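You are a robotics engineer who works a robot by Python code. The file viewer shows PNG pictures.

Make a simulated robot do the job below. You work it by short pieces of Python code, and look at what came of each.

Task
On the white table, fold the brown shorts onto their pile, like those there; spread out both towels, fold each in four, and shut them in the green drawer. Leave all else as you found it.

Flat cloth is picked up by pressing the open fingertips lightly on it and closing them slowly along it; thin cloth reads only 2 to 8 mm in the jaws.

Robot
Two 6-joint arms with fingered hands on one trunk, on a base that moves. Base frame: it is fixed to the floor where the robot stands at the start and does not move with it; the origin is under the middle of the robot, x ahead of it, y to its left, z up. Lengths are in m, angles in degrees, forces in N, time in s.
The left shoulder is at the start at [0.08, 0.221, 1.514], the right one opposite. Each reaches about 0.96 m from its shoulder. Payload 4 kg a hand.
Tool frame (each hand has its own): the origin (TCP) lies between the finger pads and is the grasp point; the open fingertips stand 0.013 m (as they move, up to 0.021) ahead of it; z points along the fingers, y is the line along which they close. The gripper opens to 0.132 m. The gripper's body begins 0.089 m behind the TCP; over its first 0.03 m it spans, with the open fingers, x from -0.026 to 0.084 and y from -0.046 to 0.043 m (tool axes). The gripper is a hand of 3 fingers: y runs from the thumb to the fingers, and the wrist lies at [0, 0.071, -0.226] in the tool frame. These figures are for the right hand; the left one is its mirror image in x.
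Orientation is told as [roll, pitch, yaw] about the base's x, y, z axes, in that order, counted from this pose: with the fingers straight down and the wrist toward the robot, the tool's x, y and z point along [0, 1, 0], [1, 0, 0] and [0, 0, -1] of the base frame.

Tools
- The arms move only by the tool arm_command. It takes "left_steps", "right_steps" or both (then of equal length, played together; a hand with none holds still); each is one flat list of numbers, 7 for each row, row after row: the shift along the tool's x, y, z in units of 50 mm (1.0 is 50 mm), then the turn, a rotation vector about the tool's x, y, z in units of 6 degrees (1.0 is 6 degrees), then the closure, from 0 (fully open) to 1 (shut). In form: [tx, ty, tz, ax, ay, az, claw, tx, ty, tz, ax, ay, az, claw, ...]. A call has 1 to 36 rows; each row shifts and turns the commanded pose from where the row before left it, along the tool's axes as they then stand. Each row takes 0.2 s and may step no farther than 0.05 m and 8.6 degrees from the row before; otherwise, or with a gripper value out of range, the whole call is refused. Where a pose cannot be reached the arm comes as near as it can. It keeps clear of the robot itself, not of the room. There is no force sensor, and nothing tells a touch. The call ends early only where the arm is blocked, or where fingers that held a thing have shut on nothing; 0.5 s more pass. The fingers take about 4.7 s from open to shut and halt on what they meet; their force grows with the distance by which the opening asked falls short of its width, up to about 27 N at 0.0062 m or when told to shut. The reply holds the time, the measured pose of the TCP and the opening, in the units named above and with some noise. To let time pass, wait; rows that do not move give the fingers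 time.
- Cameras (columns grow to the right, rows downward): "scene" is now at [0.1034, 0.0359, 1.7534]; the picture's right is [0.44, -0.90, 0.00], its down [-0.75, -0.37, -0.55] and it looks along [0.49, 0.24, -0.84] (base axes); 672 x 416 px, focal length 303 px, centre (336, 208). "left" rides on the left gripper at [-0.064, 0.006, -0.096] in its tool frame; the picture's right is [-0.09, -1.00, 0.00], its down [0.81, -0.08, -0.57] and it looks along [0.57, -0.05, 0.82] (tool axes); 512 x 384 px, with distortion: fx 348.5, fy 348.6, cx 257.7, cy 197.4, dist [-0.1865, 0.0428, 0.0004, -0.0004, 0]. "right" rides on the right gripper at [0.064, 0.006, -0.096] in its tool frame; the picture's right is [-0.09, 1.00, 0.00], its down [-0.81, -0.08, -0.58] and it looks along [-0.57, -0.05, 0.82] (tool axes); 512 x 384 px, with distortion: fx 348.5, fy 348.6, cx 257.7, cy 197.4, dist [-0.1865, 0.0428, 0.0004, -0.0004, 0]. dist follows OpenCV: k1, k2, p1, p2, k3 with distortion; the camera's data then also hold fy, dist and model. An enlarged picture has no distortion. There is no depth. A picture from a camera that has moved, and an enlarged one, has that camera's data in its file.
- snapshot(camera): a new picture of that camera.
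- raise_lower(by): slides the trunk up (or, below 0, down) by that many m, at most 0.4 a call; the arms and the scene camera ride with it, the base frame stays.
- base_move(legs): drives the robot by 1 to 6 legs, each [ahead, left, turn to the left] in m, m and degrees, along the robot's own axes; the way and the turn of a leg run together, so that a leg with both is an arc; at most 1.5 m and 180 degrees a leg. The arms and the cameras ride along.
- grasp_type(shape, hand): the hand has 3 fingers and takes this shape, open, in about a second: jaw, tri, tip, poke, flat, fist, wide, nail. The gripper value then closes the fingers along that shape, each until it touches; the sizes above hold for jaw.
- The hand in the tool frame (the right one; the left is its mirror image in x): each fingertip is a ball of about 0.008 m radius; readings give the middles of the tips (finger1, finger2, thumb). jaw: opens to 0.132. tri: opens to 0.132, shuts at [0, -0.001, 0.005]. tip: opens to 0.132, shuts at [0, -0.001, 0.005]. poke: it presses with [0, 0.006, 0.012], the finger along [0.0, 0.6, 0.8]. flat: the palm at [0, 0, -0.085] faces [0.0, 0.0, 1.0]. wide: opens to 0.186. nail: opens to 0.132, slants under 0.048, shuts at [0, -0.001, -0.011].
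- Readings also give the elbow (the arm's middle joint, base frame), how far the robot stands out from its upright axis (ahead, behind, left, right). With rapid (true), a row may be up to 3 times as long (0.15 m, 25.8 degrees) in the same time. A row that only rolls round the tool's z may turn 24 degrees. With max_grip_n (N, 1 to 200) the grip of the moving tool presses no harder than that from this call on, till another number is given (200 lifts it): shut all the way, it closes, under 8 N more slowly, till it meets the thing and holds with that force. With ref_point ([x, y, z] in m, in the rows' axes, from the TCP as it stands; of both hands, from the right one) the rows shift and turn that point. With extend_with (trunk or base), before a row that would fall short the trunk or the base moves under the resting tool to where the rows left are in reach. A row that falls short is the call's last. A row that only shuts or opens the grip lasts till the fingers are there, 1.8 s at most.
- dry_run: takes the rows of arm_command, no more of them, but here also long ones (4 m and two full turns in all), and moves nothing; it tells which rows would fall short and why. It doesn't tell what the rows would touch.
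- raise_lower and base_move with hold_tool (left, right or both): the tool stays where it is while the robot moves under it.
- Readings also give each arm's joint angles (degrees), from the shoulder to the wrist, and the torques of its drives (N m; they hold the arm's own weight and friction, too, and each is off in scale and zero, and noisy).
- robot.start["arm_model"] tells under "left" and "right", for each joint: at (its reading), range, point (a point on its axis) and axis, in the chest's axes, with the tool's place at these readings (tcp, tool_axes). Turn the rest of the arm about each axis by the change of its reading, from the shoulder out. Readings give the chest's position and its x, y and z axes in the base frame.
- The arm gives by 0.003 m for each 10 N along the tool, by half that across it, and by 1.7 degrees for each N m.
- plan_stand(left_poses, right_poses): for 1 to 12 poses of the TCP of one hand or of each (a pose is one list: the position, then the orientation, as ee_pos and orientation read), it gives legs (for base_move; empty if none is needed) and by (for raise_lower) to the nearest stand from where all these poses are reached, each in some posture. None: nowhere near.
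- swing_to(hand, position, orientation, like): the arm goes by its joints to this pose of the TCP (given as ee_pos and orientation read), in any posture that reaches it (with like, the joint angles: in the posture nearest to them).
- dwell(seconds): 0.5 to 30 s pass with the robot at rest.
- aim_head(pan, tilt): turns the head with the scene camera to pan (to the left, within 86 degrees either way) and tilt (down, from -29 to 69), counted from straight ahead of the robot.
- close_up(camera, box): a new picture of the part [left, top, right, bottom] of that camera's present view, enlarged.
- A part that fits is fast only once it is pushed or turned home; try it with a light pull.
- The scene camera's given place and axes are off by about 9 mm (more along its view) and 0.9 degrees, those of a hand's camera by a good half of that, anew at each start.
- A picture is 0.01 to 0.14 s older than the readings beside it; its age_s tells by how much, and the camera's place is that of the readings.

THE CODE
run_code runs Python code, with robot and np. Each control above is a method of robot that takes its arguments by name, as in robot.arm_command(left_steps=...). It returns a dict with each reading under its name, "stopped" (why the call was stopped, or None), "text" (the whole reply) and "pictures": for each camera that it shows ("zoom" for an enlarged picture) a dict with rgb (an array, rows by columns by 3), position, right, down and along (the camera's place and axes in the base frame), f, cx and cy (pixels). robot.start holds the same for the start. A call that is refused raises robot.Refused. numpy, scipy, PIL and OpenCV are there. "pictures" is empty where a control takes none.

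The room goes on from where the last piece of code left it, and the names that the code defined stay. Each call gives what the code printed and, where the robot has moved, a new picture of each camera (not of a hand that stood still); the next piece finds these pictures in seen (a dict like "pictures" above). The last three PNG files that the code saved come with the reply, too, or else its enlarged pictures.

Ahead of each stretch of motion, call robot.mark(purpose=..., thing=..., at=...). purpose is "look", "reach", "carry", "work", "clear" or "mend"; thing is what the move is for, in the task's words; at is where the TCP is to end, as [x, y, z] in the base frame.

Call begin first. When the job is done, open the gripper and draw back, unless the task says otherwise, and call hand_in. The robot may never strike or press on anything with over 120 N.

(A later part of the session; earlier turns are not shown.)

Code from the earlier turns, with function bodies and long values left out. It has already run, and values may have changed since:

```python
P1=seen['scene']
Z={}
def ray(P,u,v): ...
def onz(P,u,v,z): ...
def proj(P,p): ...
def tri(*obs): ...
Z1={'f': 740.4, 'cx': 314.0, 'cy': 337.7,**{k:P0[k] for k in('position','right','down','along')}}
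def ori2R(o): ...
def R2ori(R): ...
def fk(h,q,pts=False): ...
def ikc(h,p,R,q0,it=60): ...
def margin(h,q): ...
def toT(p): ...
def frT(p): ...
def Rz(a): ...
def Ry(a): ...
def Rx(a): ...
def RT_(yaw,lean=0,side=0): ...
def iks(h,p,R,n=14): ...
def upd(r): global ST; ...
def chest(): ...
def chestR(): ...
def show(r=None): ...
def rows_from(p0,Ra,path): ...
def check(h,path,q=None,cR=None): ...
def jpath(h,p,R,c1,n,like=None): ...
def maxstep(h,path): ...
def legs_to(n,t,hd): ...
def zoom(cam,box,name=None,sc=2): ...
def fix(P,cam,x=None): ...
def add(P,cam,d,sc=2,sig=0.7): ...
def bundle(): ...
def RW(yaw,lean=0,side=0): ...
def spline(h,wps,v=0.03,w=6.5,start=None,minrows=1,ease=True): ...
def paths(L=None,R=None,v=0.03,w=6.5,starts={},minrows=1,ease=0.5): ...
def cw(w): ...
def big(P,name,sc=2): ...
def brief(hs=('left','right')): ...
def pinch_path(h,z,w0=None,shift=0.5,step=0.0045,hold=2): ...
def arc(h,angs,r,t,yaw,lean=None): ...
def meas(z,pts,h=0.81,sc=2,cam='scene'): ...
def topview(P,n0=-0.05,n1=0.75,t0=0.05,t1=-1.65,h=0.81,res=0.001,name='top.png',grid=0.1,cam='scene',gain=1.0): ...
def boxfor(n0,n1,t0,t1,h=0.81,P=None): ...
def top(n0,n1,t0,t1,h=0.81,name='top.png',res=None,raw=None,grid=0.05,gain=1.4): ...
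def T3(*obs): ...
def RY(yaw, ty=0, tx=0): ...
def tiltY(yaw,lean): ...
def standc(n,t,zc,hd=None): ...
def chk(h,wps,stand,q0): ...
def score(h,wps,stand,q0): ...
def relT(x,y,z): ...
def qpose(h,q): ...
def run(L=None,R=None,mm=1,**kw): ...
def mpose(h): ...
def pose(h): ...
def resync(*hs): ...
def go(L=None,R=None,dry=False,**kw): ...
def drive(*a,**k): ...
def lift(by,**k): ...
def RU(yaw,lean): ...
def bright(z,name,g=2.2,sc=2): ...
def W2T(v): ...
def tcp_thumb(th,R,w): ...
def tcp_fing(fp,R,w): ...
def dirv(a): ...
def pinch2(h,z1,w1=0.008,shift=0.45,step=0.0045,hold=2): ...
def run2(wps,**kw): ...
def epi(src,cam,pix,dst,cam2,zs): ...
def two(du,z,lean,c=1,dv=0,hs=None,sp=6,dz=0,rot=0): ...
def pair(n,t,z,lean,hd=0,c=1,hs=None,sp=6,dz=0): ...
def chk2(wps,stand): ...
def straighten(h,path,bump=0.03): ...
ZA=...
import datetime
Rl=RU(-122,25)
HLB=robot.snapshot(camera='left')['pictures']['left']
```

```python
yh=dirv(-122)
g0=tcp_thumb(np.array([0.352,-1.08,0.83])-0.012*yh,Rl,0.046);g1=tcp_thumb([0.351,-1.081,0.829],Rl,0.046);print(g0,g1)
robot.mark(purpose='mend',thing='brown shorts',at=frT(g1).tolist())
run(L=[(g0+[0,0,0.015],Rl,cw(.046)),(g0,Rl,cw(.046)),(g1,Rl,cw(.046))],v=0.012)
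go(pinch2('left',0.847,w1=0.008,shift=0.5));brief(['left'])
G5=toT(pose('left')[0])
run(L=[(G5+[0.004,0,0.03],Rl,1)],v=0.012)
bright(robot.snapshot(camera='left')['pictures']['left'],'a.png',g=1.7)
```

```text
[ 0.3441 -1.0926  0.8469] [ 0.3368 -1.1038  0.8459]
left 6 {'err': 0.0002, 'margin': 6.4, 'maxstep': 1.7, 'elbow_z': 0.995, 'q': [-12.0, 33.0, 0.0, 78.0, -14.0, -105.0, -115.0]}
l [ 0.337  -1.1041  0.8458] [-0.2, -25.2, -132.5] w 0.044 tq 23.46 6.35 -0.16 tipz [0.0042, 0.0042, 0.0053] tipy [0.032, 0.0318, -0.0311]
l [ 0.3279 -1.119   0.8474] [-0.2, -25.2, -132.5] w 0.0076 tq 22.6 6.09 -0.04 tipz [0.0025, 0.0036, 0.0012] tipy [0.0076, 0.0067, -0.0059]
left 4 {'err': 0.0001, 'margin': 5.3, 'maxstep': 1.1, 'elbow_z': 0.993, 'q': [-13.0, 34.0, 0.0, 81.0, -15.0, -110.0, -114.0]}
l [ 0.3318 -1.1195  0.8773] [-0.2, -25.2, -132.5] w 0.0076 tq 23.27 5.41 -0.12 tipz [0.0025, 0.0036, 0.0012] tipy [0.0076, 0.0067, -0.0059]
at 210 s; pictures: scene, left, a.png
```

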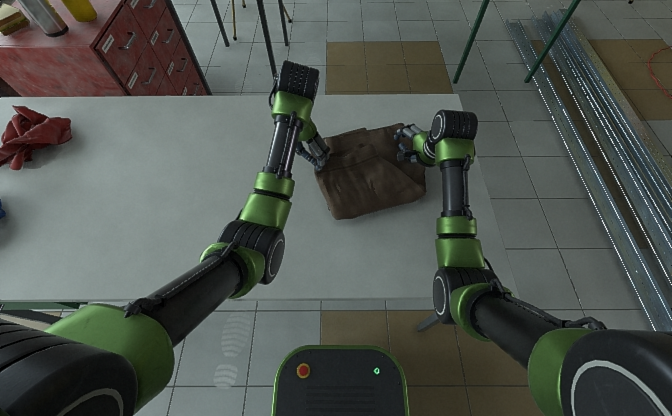

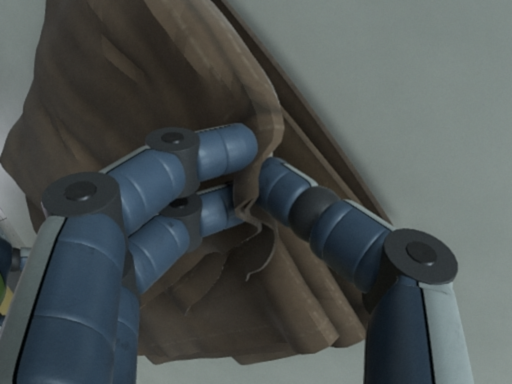

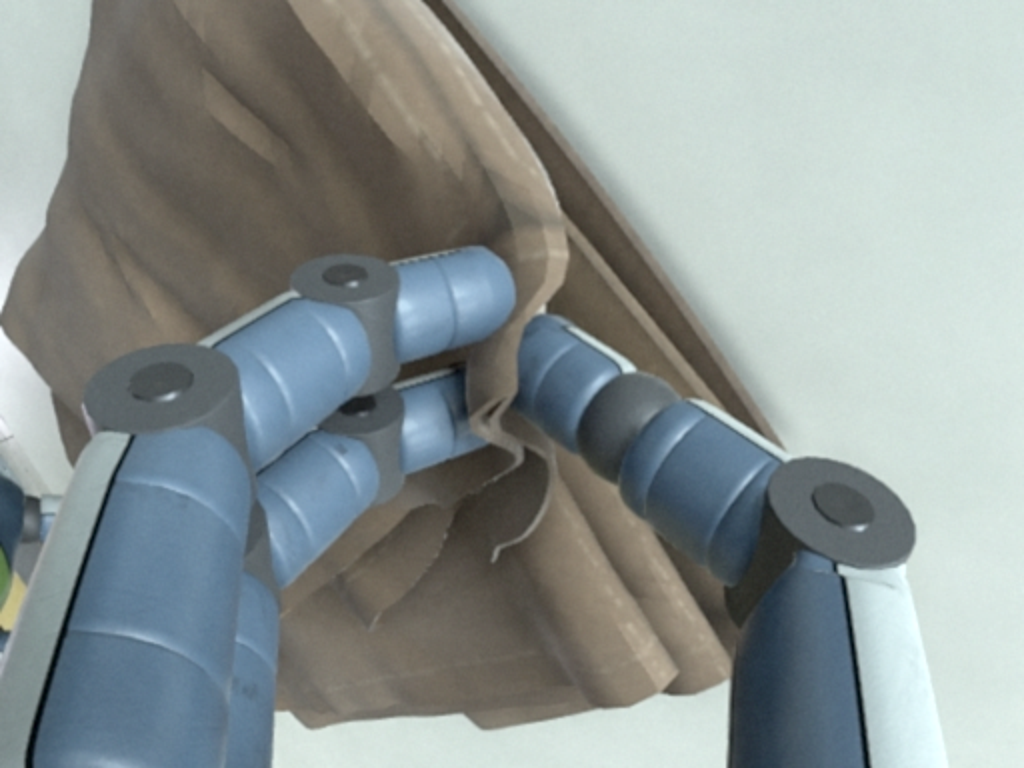

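```python
robot.mark(purpose='mend',thing='brown shorts',at=frT([0.44,-1.105,0.87]).tolist())
run(L=[([0.38,-1.115,0.888],Rl,1),([0.438,-1.106,0.872],RU(-125,25),1)],v=0.013)
z=top(0.1,0.65,-1.0,-1.5,h=0.85,raw='a.png')
```

```text
left 11 {'err': 0.0002, 'margin': 5.6, 'maxstep': 4.6, 'elbow_z': 1.004, 'q': [-10.0, 54.0, 0.0, 43.0, -14.0, -91.0, -116.0]}
l [ 0.438  -1.1068  0.8713] [-0.1, -25.1, -135.2] w 0.0076 tq 29.12 6.68 0.17 tipz [0.0025, 0.0036, 0.0012] tipy [0.0076, 0.0067, -0.0059]
at 213 s; pictures: scene, left, a.png, top.png
```

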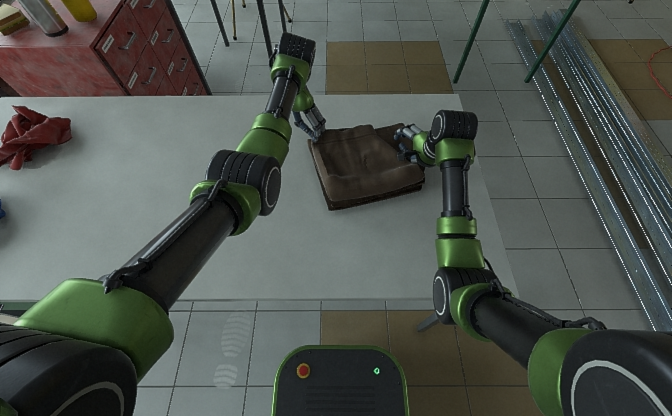

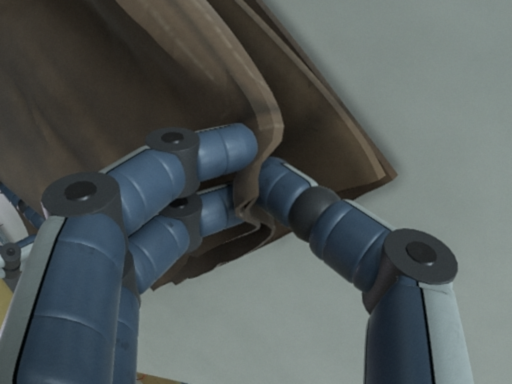

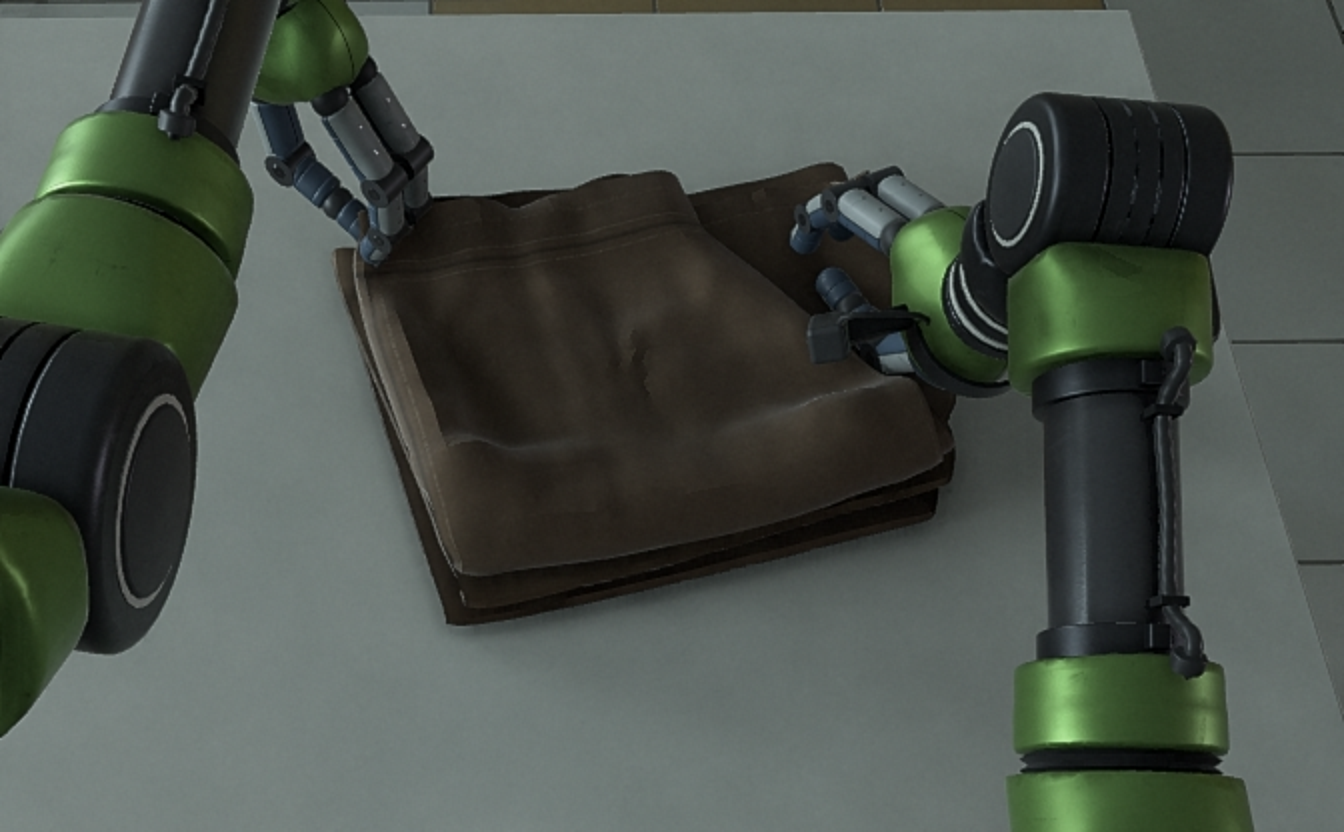

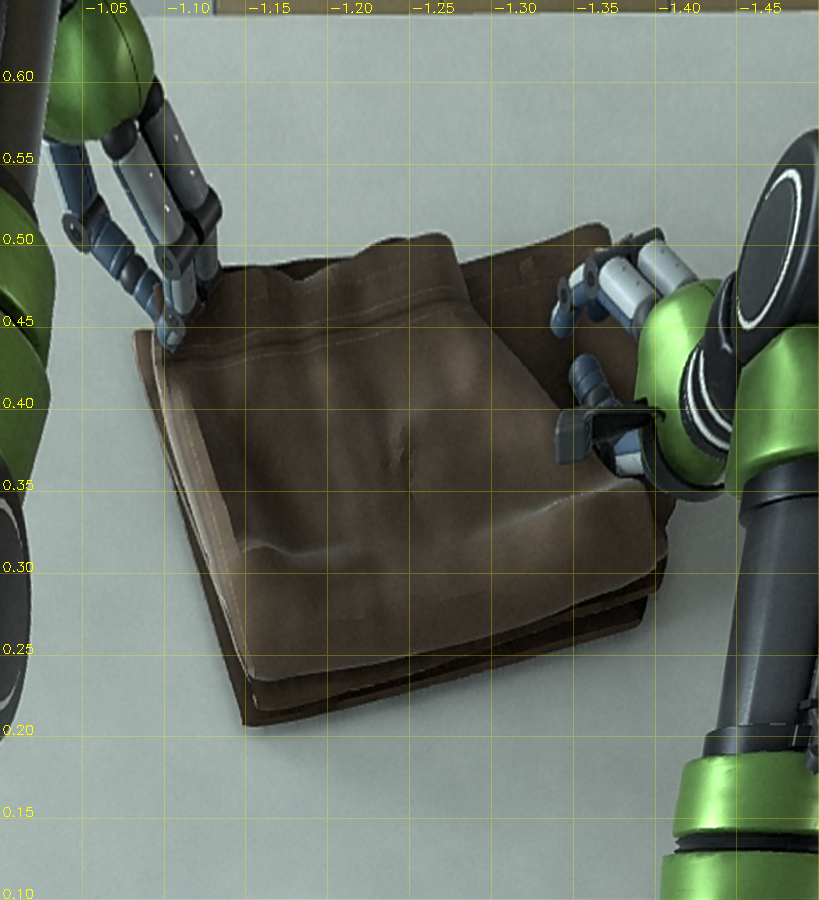

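```python
robot.mark(purpose='clear',thing='brown shorts',at=frT([0.40,-1.02,0.92]).tolist())
Rl=RU(-125,25);p=np.array([0.438,-1.105,0.86])
run(L=[(p,Rl,1),(p-0.008*yh,Rl,cw(.03)),(p-0.045*yh+[0,0,0.004],Rl,cw(.045)),([0.43,-1.02,0.92],RU(-140,18),cw(.05))],
    R=[([0.432,-1.357,0.853],RU(25,56),cw(.012)),([0.432,-1.357,0.855],RU(25,56),cw(.012)),([0.425,-1.37,0.90],RU(25,58),cw(.02)),([0.36,-1.46,0.93],RU(22,64),cw(.04))],v=0.022,ease=0.2)
ZB=top(0.1,0.65,-1.0,-1.5,h=0.85,raw='a.png');HLC=robot.snapshot(camera='left')['pictures']['left'];bright(HLC,'b.png',g=1.7)
```

```text
left 15 {'err': 0.0002, 'margin': 19.8, 'maxstep': 6.6, 'elbow_z': 1.068, 'q': [-5.0, 48.0, 0.0, 63.0, -15.0, -95.0, -138.0]}
right 15 {'err': 0.0001, 'margin': 10.2, 'maxstep': 3.1, 'elbow_z': 0.931, 'q': [17.0, 13.0, 0.0, 112.0, 15.0, -105.0, -32.0]}
l [ 0.4297 -1.0208  0.9195] [-0.3, -18.4, -150.2] w 0.0478 tq 27.66 6.26 0.16 tipz [0.0048, 0.0061, 0.0047] tipy [0.0329, 0.0321, -0.0346]
r [ 0.3596 -1.46    0.9301] [0.2, -64.1, 11.4] w 0.0374 tq 13.81 6.76 0.57 tipz [0.0053, 0.0065, 0.0047] tipy [0.0264, 0.0269, -0.029]
at 217 s; pictures: scene, right, left, a.png, top.png, b.png
```

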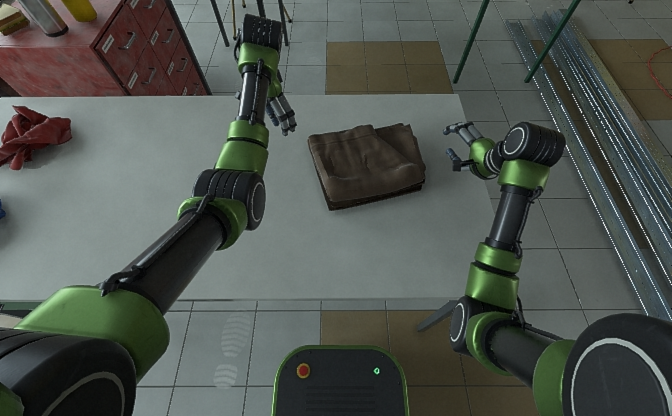

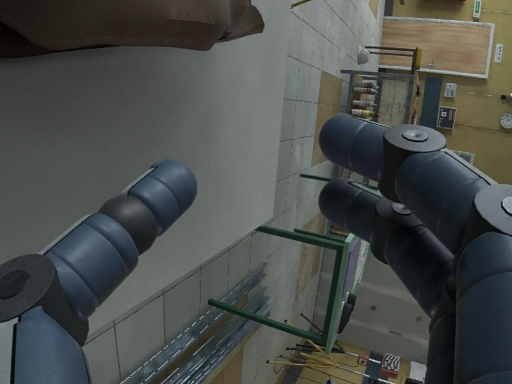

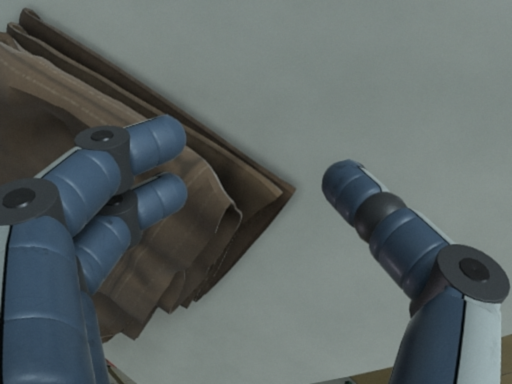

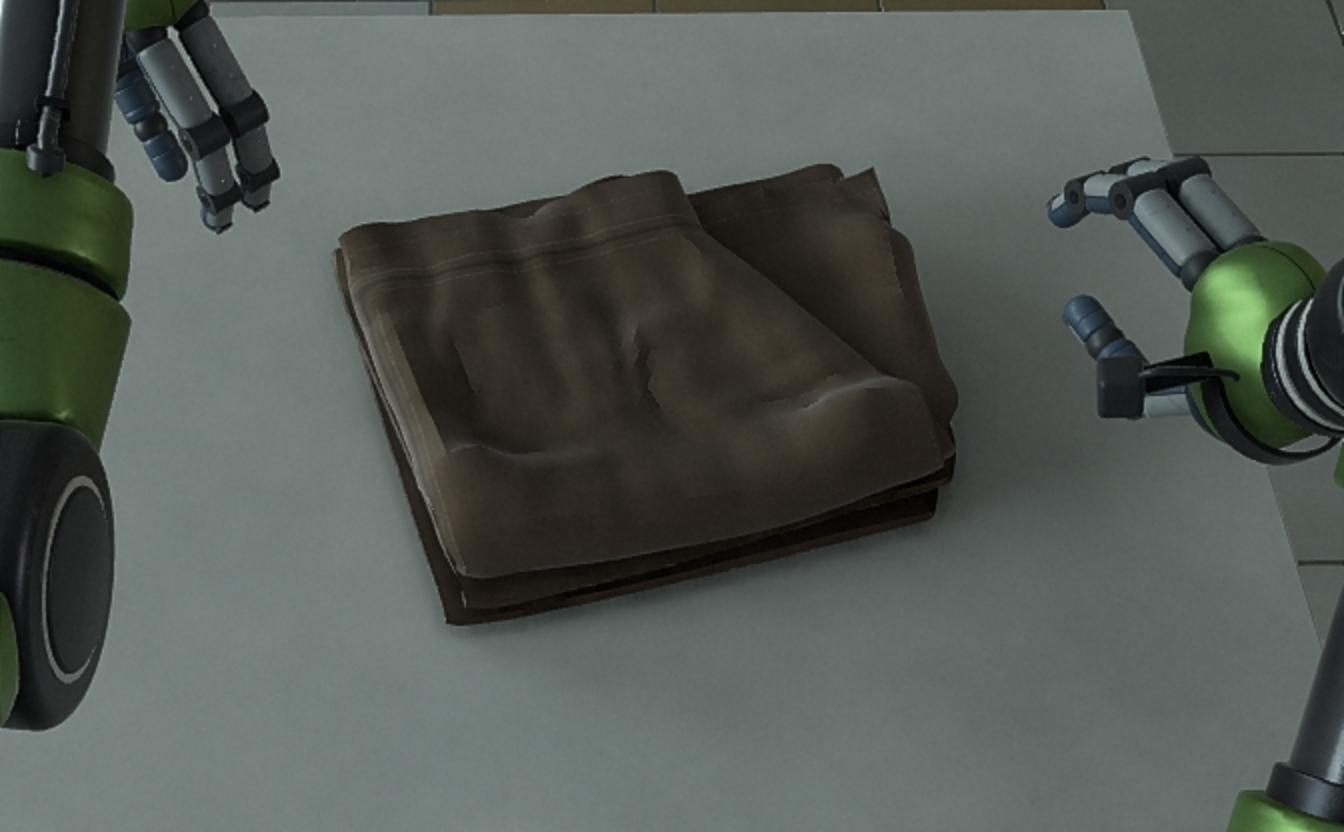

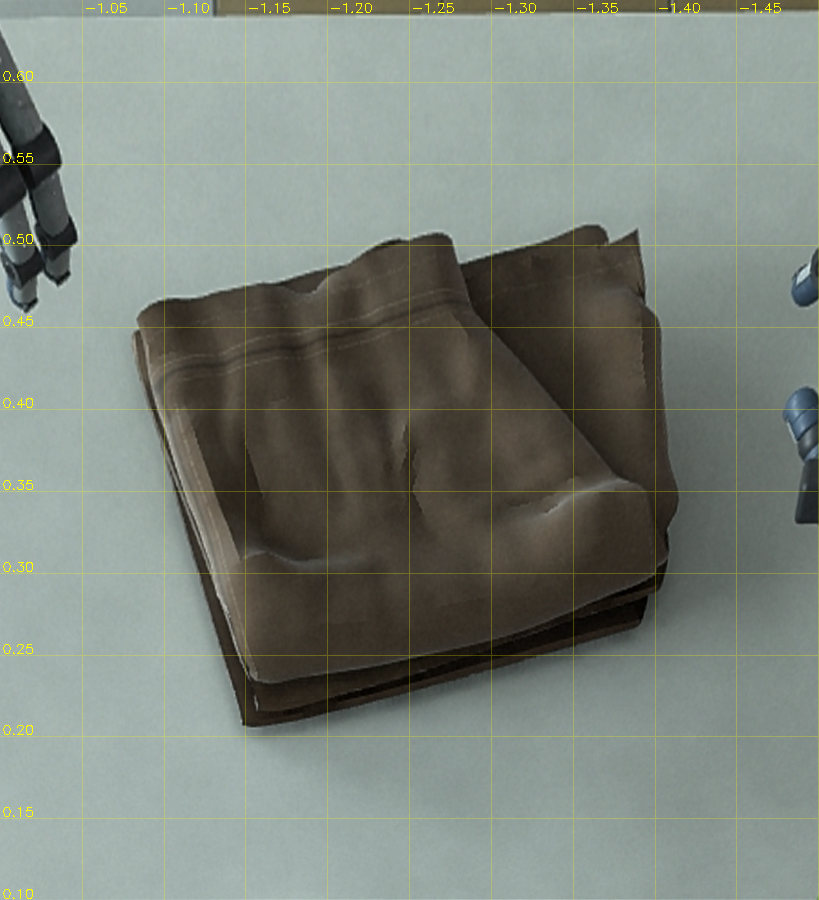

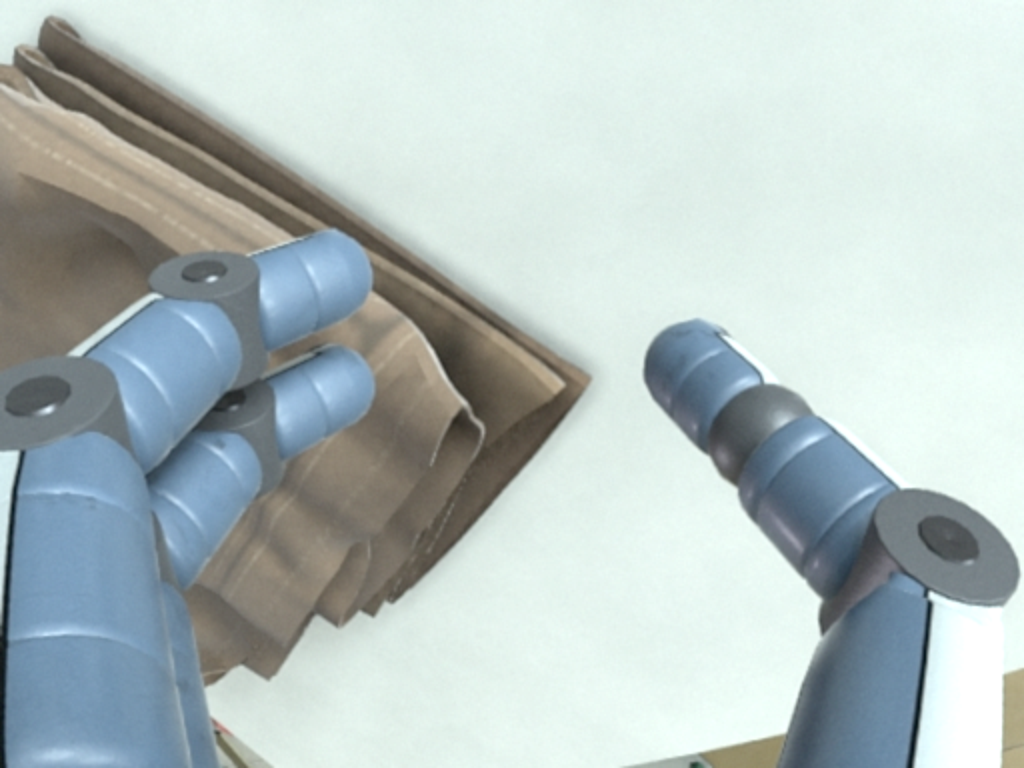

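```python
T3((HLC,'left',20,176),(ZB,'scene',449,449));T3((HLC,'left',272,678),(ZB,'scene',678,175));T3((HLC,'left',484,428),(ZB,'scene',340,238))
HRC=robot.snapshot(camera='right')['pictures']['right'];T3((HRC,'right',527,57),(ZB,'scene',873,168))
```

```text
[ 0.2935 -1.1481  0.8721] [0.0009 0.0009]
[ 0.4939 -1.2753  0.8694] [0.0068 0.0068]
[ 0.4545 -1.0859  0.8545] [0.0024 0.0024]
[ 0.4902 -1.3823  0.8661] [0.0022 0.0022]
at 217 s; pictures: none, as the robot has not moved
```

```python
robot.mark(purpose='work',thing='brown shorts',at=frT([0.328,-1.36,0.872]).tolist())
run(R=[([0.33,-1.375,0.925],RU(20,63),cw(.037)),([0.328,-1.36,0.90],RU(20,61),cw(.037)),([0.328,-1.36,0.872],RU(20,60),cw(.037))],v=0.016)
robot.mark(purpose='clear',thing='brown shorts',at=frT([0.25,-1.5,0.96]).tolist())
run(L=[([0.39,-0.93,0.95],RU(-145,8),cw(.05)),([0.27,-0.80,0.95],RW(-150),cw(.045))],R=[([0.32,-1.37,0.925],RU(20,64),cw(.04)),([0.24,-1.52,0.96],RU(10,72),cw(.045))],v=0.03)
robot.mark(purpose='reach',thing='blue towel',at=frT([0.2,0.0,1.13]).tolist())
lift(0.18);ZC=top(0.1,0.65,-1.0,-1.5,h=0.85,raw='a.png',name=None)
drive(-0.33,-0.36);show()
```

```text
right 12 {'err': 0.0002, 'margin': 9.8, 'maxstep': 2.0, 'elbow_z': 0.917, 'q': [2.0, 4.0, 0.0, 115.0, 7.0, -100.0, -20.0]}
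r [ 0.3277 -1.3603  0.8721] [-0.4, -60.1, 9.9] w 0.0354 tq 9.98 6.81 0.48 tipz [0.0053, 0.0065, 0.0036] tipy [0.0264, 0.0269, -0.0284]
left 12 {'err': 0.0, 'margin': 1.2, 'maxstep': 5.9, 'elbow_z': 0.952, 'q': [17.0, 21.0, 0.0, 116.0, -8.0, -98.0, -171.0]}
right 12 {'err': 0.0002, 'margin': 11.3, 'maxstep': 5.1, 'elbow_z': 0.911, 'q': [31.0, -5.0, 0.0, 134.0, 21.0, -103.0, -31.0]}
l [ 0.2701 -0.8009  0.9502] [-0.1, -0.3, -160.5] w 0.0448 tq 18.17 4.99 0.37 tipz [0.0051, 0.0059, 0.0049] tipy [0.0315, 0.0309, -0.0322]
r [ 0.2396 -1.5193  0.9604] [0.0, -72.2, -0.2] w 0.0428 tq 7.11 7.08 0.71 tipz [0.0064, 0.0058, 0.0037] tipy [0.0303, 0.0306, -0.0311]
t 231.0 stopped None base [0.3807, 0.3962, -9.6] baseT [-0.334  -0.3663] chest z 1.468
  left T [0.2182 0.0196 1.1302] ori [-0.1, -0.4, -159.7] w 0.0448 q [16.5, 21.1, 0.0, 116.3, -8.8, -98.3, -170.8]
     tips [[-0.0117, 0.0315, 0.0051], [0.0116, 0.0309, 0.0059], [-0.0001, -0.0322, 0.0049]] tq [0.27, 17.01, 0.11, 5.87, -0.03, 0.34, 0.03]
  right T [ 0.1979 -0.6991  1.1401] ori [-0.2, -72.1, 0.7] w 0.0428 q [31.3, -4.8, 0.0, 133.9, 21.3, -102.8, -32.0]
     tips [[0.0124, 0.0303, 0.0064], [-0.0121, 0.0306, 0.0058], [-0.0002, -0.0311, 0.0037]] tq [-0.24, 7.34, 0.32, 7.33, 0.4, 0.51, 0.09]
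at 231 s; pictures: scene, right, left, a.png
```

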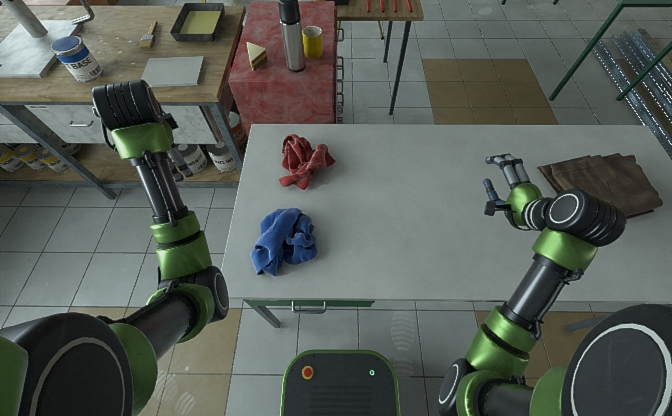

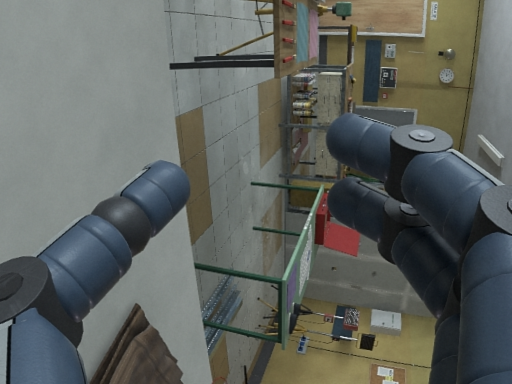

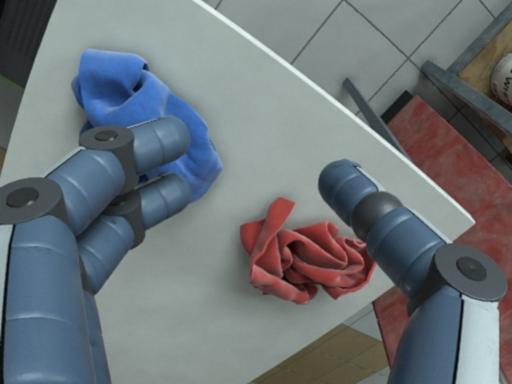

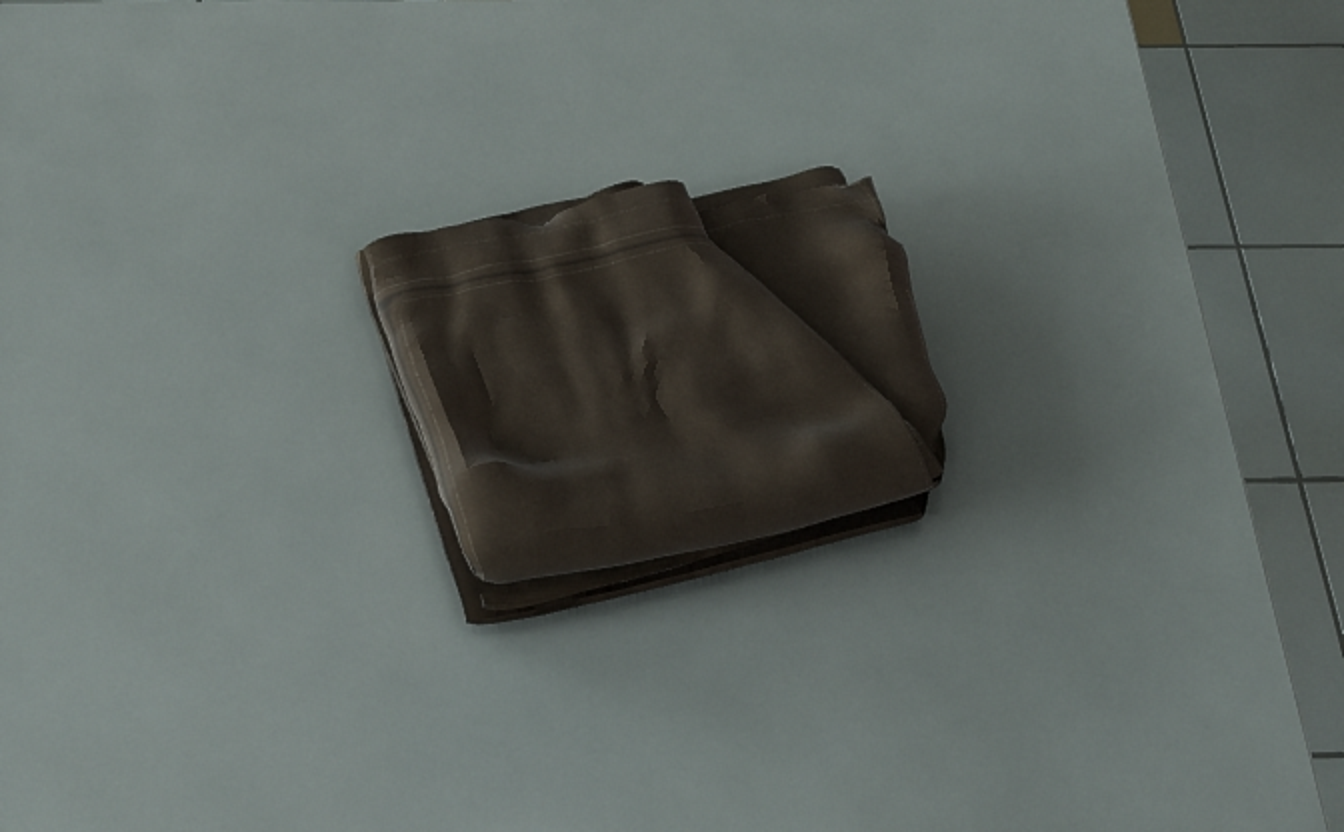

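```python
SB=zoom('scene',[228,200,340,282]);bright(SB,'a.png',g=1.3)
LB=zoom('left',[50,35,250,205]);bright(LB,'b.png',g=1.1)
SR=zoom('scene',[260,128,355,193]);bright(SR,'c.png',g=1.3)
LR=zoom('left',[225,185,395,313])
```

```text
at 231 s; pictures: a.png, b.png, c.png
```

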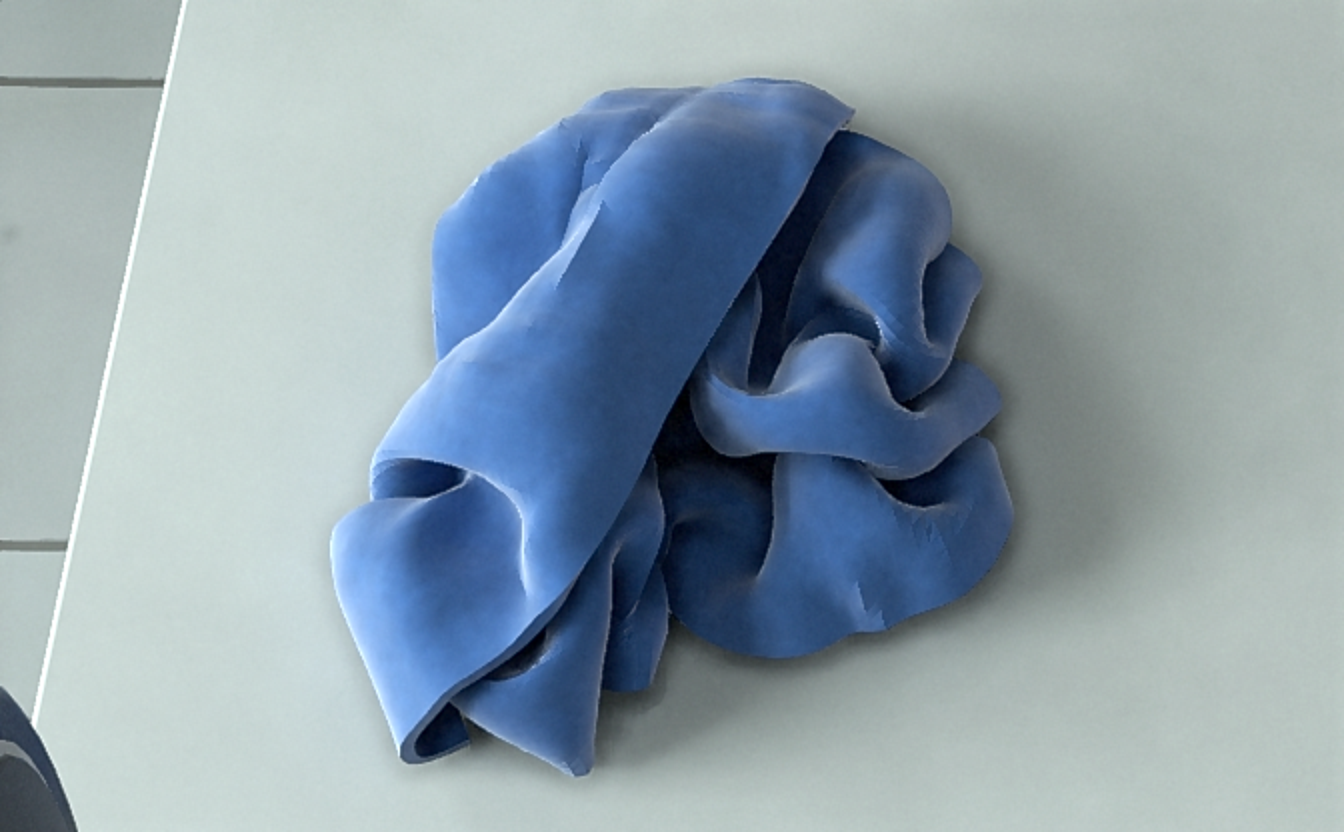

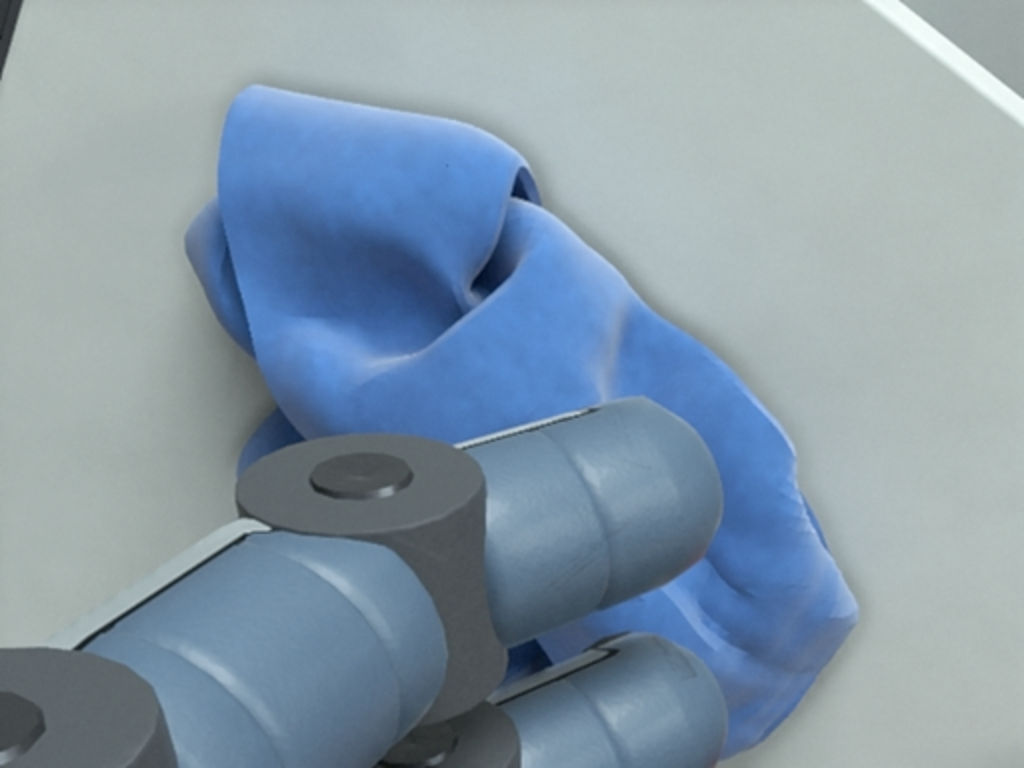

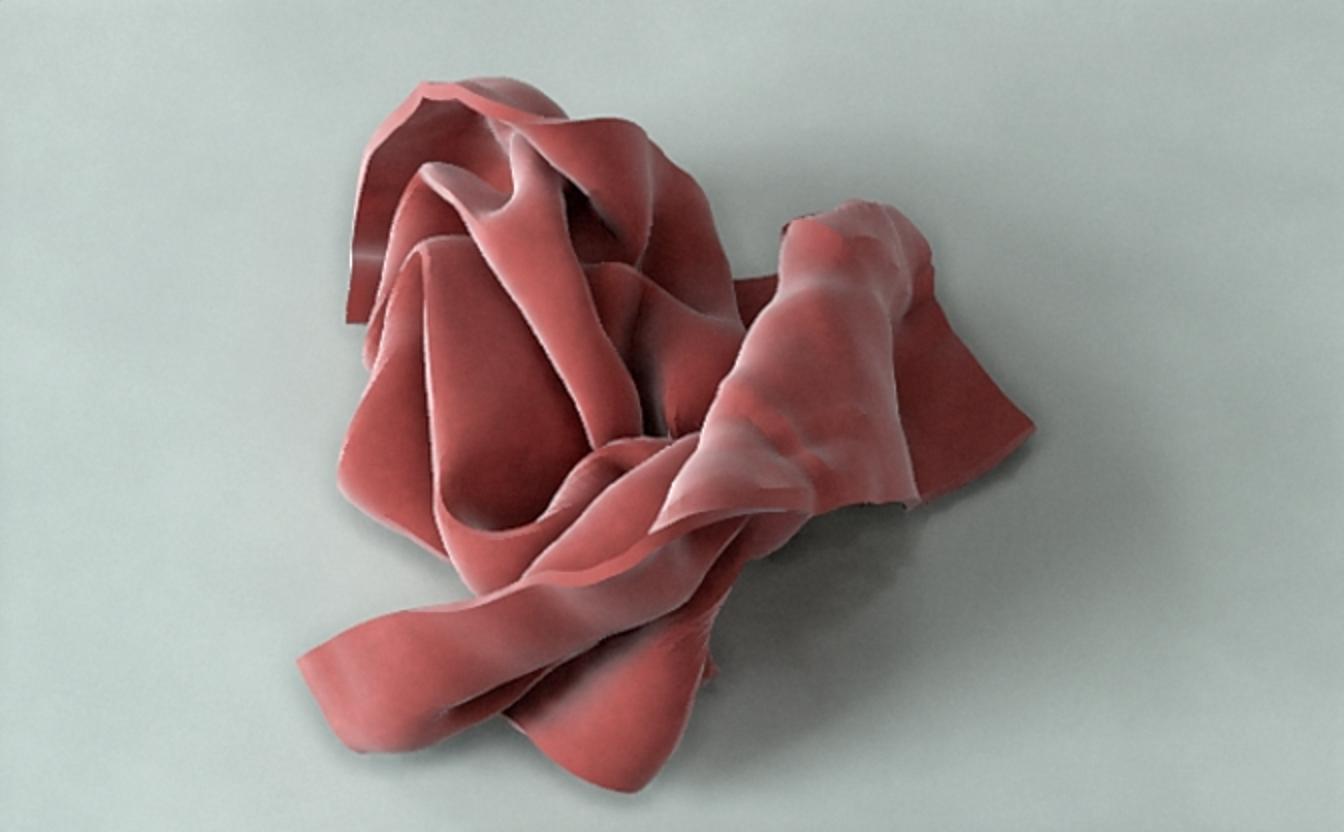

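```python
bright(LR,'a.png',g=1.1)
DR=zoom('scene',[230,285,390,335]);bright(DR,'b.png',g=1.5)
```

```text
at 231 s; pictures: a.png, b.png
```

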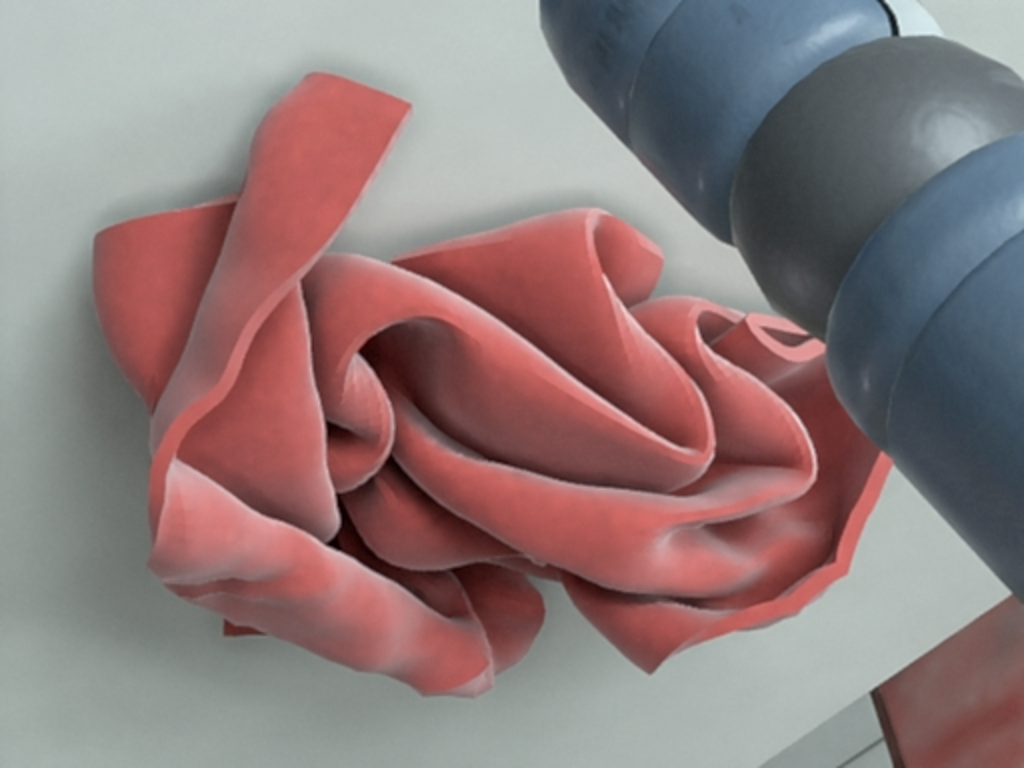

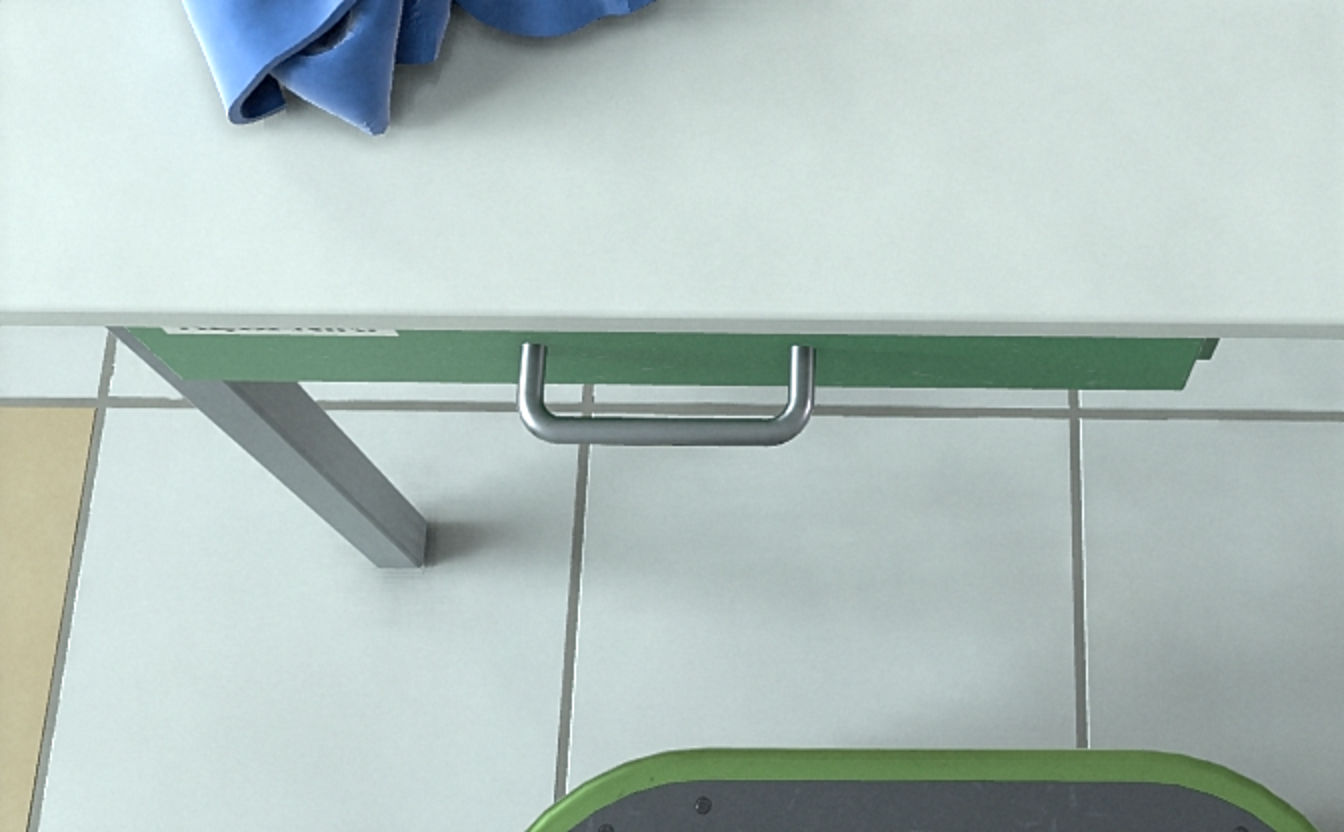

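```python
print('blue A');bA=T3((SB,'scene',854,111),(Z[2],'scene',710,147),(Z1,'scene',702,340))
print('blue B');bB=T3((SB,'scene',468,745),(Z[2],'scene',437,525))
print('blue B fold');T3((SB,'scene',402,750),(Z[2],'scene',374,520),(LB,'left',248,86))
print('blue left fold');T3((SB,'scene',333,535),(LB,'left',515,152))
print('blue edge mid');T3((SB,'scene',545,612),(Z[2],'scene',452,432))
print('red C1');rA=T3((SR,'scene',298,662),(LR,'left',411,106))
print('red C2');rB=T3((SR,'scene',1035,427),(LR,'left',224,634),(Z1,'scene',932,264))
print('red peak');T3((SR,'scene',650,532),(LR,'left',175,458))
print('handle');hL=T3((DR,'scene',534,346),(Z[2],'scene',666,680));hR=T3((DR,'scene',803,348),(Z[2],'scene',870,650))
T3((DR,'scene',540,425),(Z[2],'scene',662,728));T3((DR,'scene',795,428),(Z[2],'scene',858,702))
print('drawer bottom right');T3((DR,'scene',1186,389),(Z[2],'scene',1202,652))
```

```text
blue A
[ 0.2725 -0.2296  0.8226] [0.0013 0.0007 0.0007]
blue B
[ 0.0644 -0.1283  0.8047] [0.0002 0.0002]
blue B fold
[ 0.0591 -0.1113  0.8215] [0.0027 0.0025 0.0014]
blue left fold
[ 0.1245 -0.0822  0.8205] [0.0004 0.0004]
blue edge mid
[ 0.0887 -0.1564  0.8505] [0.0009 0.0009]
red C1
[ 0.4007 -0.1367  0.8216] [0.0004 0.0004]
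red C2
[ 0.4917 -0.3381  0.813 ] [0.0012 0.0013 0.0021]
red peak
[ 0.4042 -0.2379  0.8699] [0.0044 0.0044]
handle
[-0.0023 -0.2153  0.7339] [0.0002 0.0002]
[-0.0012 -0.3152  0.7323] [0.0004 0.0004]
[-0.0311 -0.2208  0.7383] [0.0002 0.0002]
[-0.0298 -0.3135  0.7329] [0.0001 0.0001]
drawer bottom right
[-0.0001 -0.4637  0.6701] [0.0002 0.0002]
at 231 s; pictures: none, as the robot has not moved
```

```python
q0=[0,30,0,80,-40,-90,-110]
for n_,t_,zc in [(-0.334,-0.366,1.468),(-0.334,-0.366,1.38),(-0.334,-0.2,1.468),(-0.334,-0.2,1.40),(-0.36,-0.1,1.42)]:
    s=standc(n_,t_,zc);out=[]
    for yaw,lean in[(110,15),(125,15),(140,15),(125,30),(140,30)]:
        out.append(chk('right',[([0.265,-0.225,0.825],RU(yaw,lean)),([0.28,-0.25,0.90],RU(yaw,lean))],s,q0).split('[')[0])
    print(n_,t_,zc,out,'| L',chk('left',[([0.09,-0.14,0.82],RU(10,15))],s,[0,20,0,80,0,-100,0]))
meas(P1,[(91,104),(163,104),(195,33)],h=0.85,sc=1)
PC=robot.snapshot(camera='scene')['pictures']['scene']
T3((PC,'scene',2*230,2*83),(P1,'scene',181,208));T3((PC,'scene',2*335,2*93),(P1,'scene',372,194))
```

```text
-0.334 -0.366 1.468 ['XX20 ok25 ', 'XX20 ok28 ', 'XX20 ok30 ', 'XX20 ok19 ', 'XX20 XX25 '] | L ok0 [   1.   -4.   95.    4. -115.   10.]
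-0.334 -0.366 1.38 ['ok27 ok14 ', 'ok32 ok20 ', 'ok34 ok26 ', 'ok28 ok22 ', 'XX8 XX0 '] | L XX0 [   1.   -4.  111.    5. -115.   11.]
-0.334 -0.2 1.468 ['ok35 ok23 ', 'ok41 ok29 ', 'ok46 ok35 ', 'ok36 ok30 ', 'ok28 ok34 '] | L ok5 [ -24.    1.   89.   15. -110.   37.]
-0.334 -0.2 1.4 ['ok22 ok13 ', 'ok28 ok19 ', 'ok34 ok24 ', 'ok29 ok18 ', 'ok33 ok22 '] | L XX0 [ -24.    1.  101.   16. -115.   40.]
-0.36 -0.1 1.42 ['ok30 ok20 ', 'ok36 ok26 ', 'ok41 ok31 ', 'ok36 ok24 ', 'ok40 ok28 '] | L ok2 [ -34.   12.   84.   19. -113.   49.]
(91, 104) [0.9024 0.1472 0.85  ]
(163, 104) [ 0.8455 -0.1964  0.85  ]
(195, 33) [ 1.5477 -0.2736  0.85  ]
[0.8122 0.0894 0.9065] [0.002 0.002]
[ 0.7666 -0.3352  0.9128] [0.013 0.013]
at 231 s; pictures: none, as the robot has not moved
```

```python
robot.mark(purpose='reach',thing='blue towel',at=frT([0.285,-0.255,0.90]).tolist())
drive(-0.334,-0.24)
pr=straighten('right',jpath('right',frT([0.283,-0.262,0.905]),RU(120,25),cw(.036),30,like=[-15,35,0,60,-25,-85,-100]),0.02)
pl=straighten('left',jpath('left',frT([0.08,0.02,1.0]),RU(-15,55),cw(.04),30,like=[0,0,0,110,0,-90,-10]),0.0)
cl,cr=check('left',pl),check('right',pr);print(cl,cr,maxstep('left',pl),maxstep('right',pr))
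if cl['err']<0.001 and cr['err']<0.001 and min(cl['margin'],cr['margin'])>1:
    go(pl,pr);brief()
    HRD=robot.snapshot(camera='right')['pictures']['right'];bright(HRD,'a.png',g=1.4)
```

```text
{'err': np.float64(0.0002), 'margin': np.float64(3.3), 'maxstep': np.float64(5.5), 'elbow_z': np.float64(1.092), 'q': [23.0, -26.0, 0.0, 134.0, 9.0, -97.0, -36.0]} {'err': np.float64(0.0002), 'margin': np.float64(8.7), 'maxstep': np.float64(4.2), 'elbow_z': np.float64(1.091), 'q': [-18.0, 33.0, 0.0, 58.0, -15.0, -87.0, -102.0]} (np.float64(0.009410093084326578), np.float64(5.925774643863704)) (np.float64(0.017399454405321542), np.float64(4.958842693593766))
left off by 0.012927458358114796
right off by 0.016933953440514116
l [0.0884 0.0269 1.0069] [6.5, -55.2, -38.4] w 0.0398 tq 0.55 6.32 0.33 tipz [0.0048, 0.0067, 0.0052] tipy [0.0288, 0.029, -0.0297]
r [ 0.2792 -0.2734  0.9169] [-1.9, -26.4, 105.3] w 0.036 tq 18.49 7.68 -0.02 tipz [0.0057, 0.0063, 0.0034] tipy [0.0259, 0.0255, -0.0279]
at 240 s; pictures: scene, right, left, a.png
```

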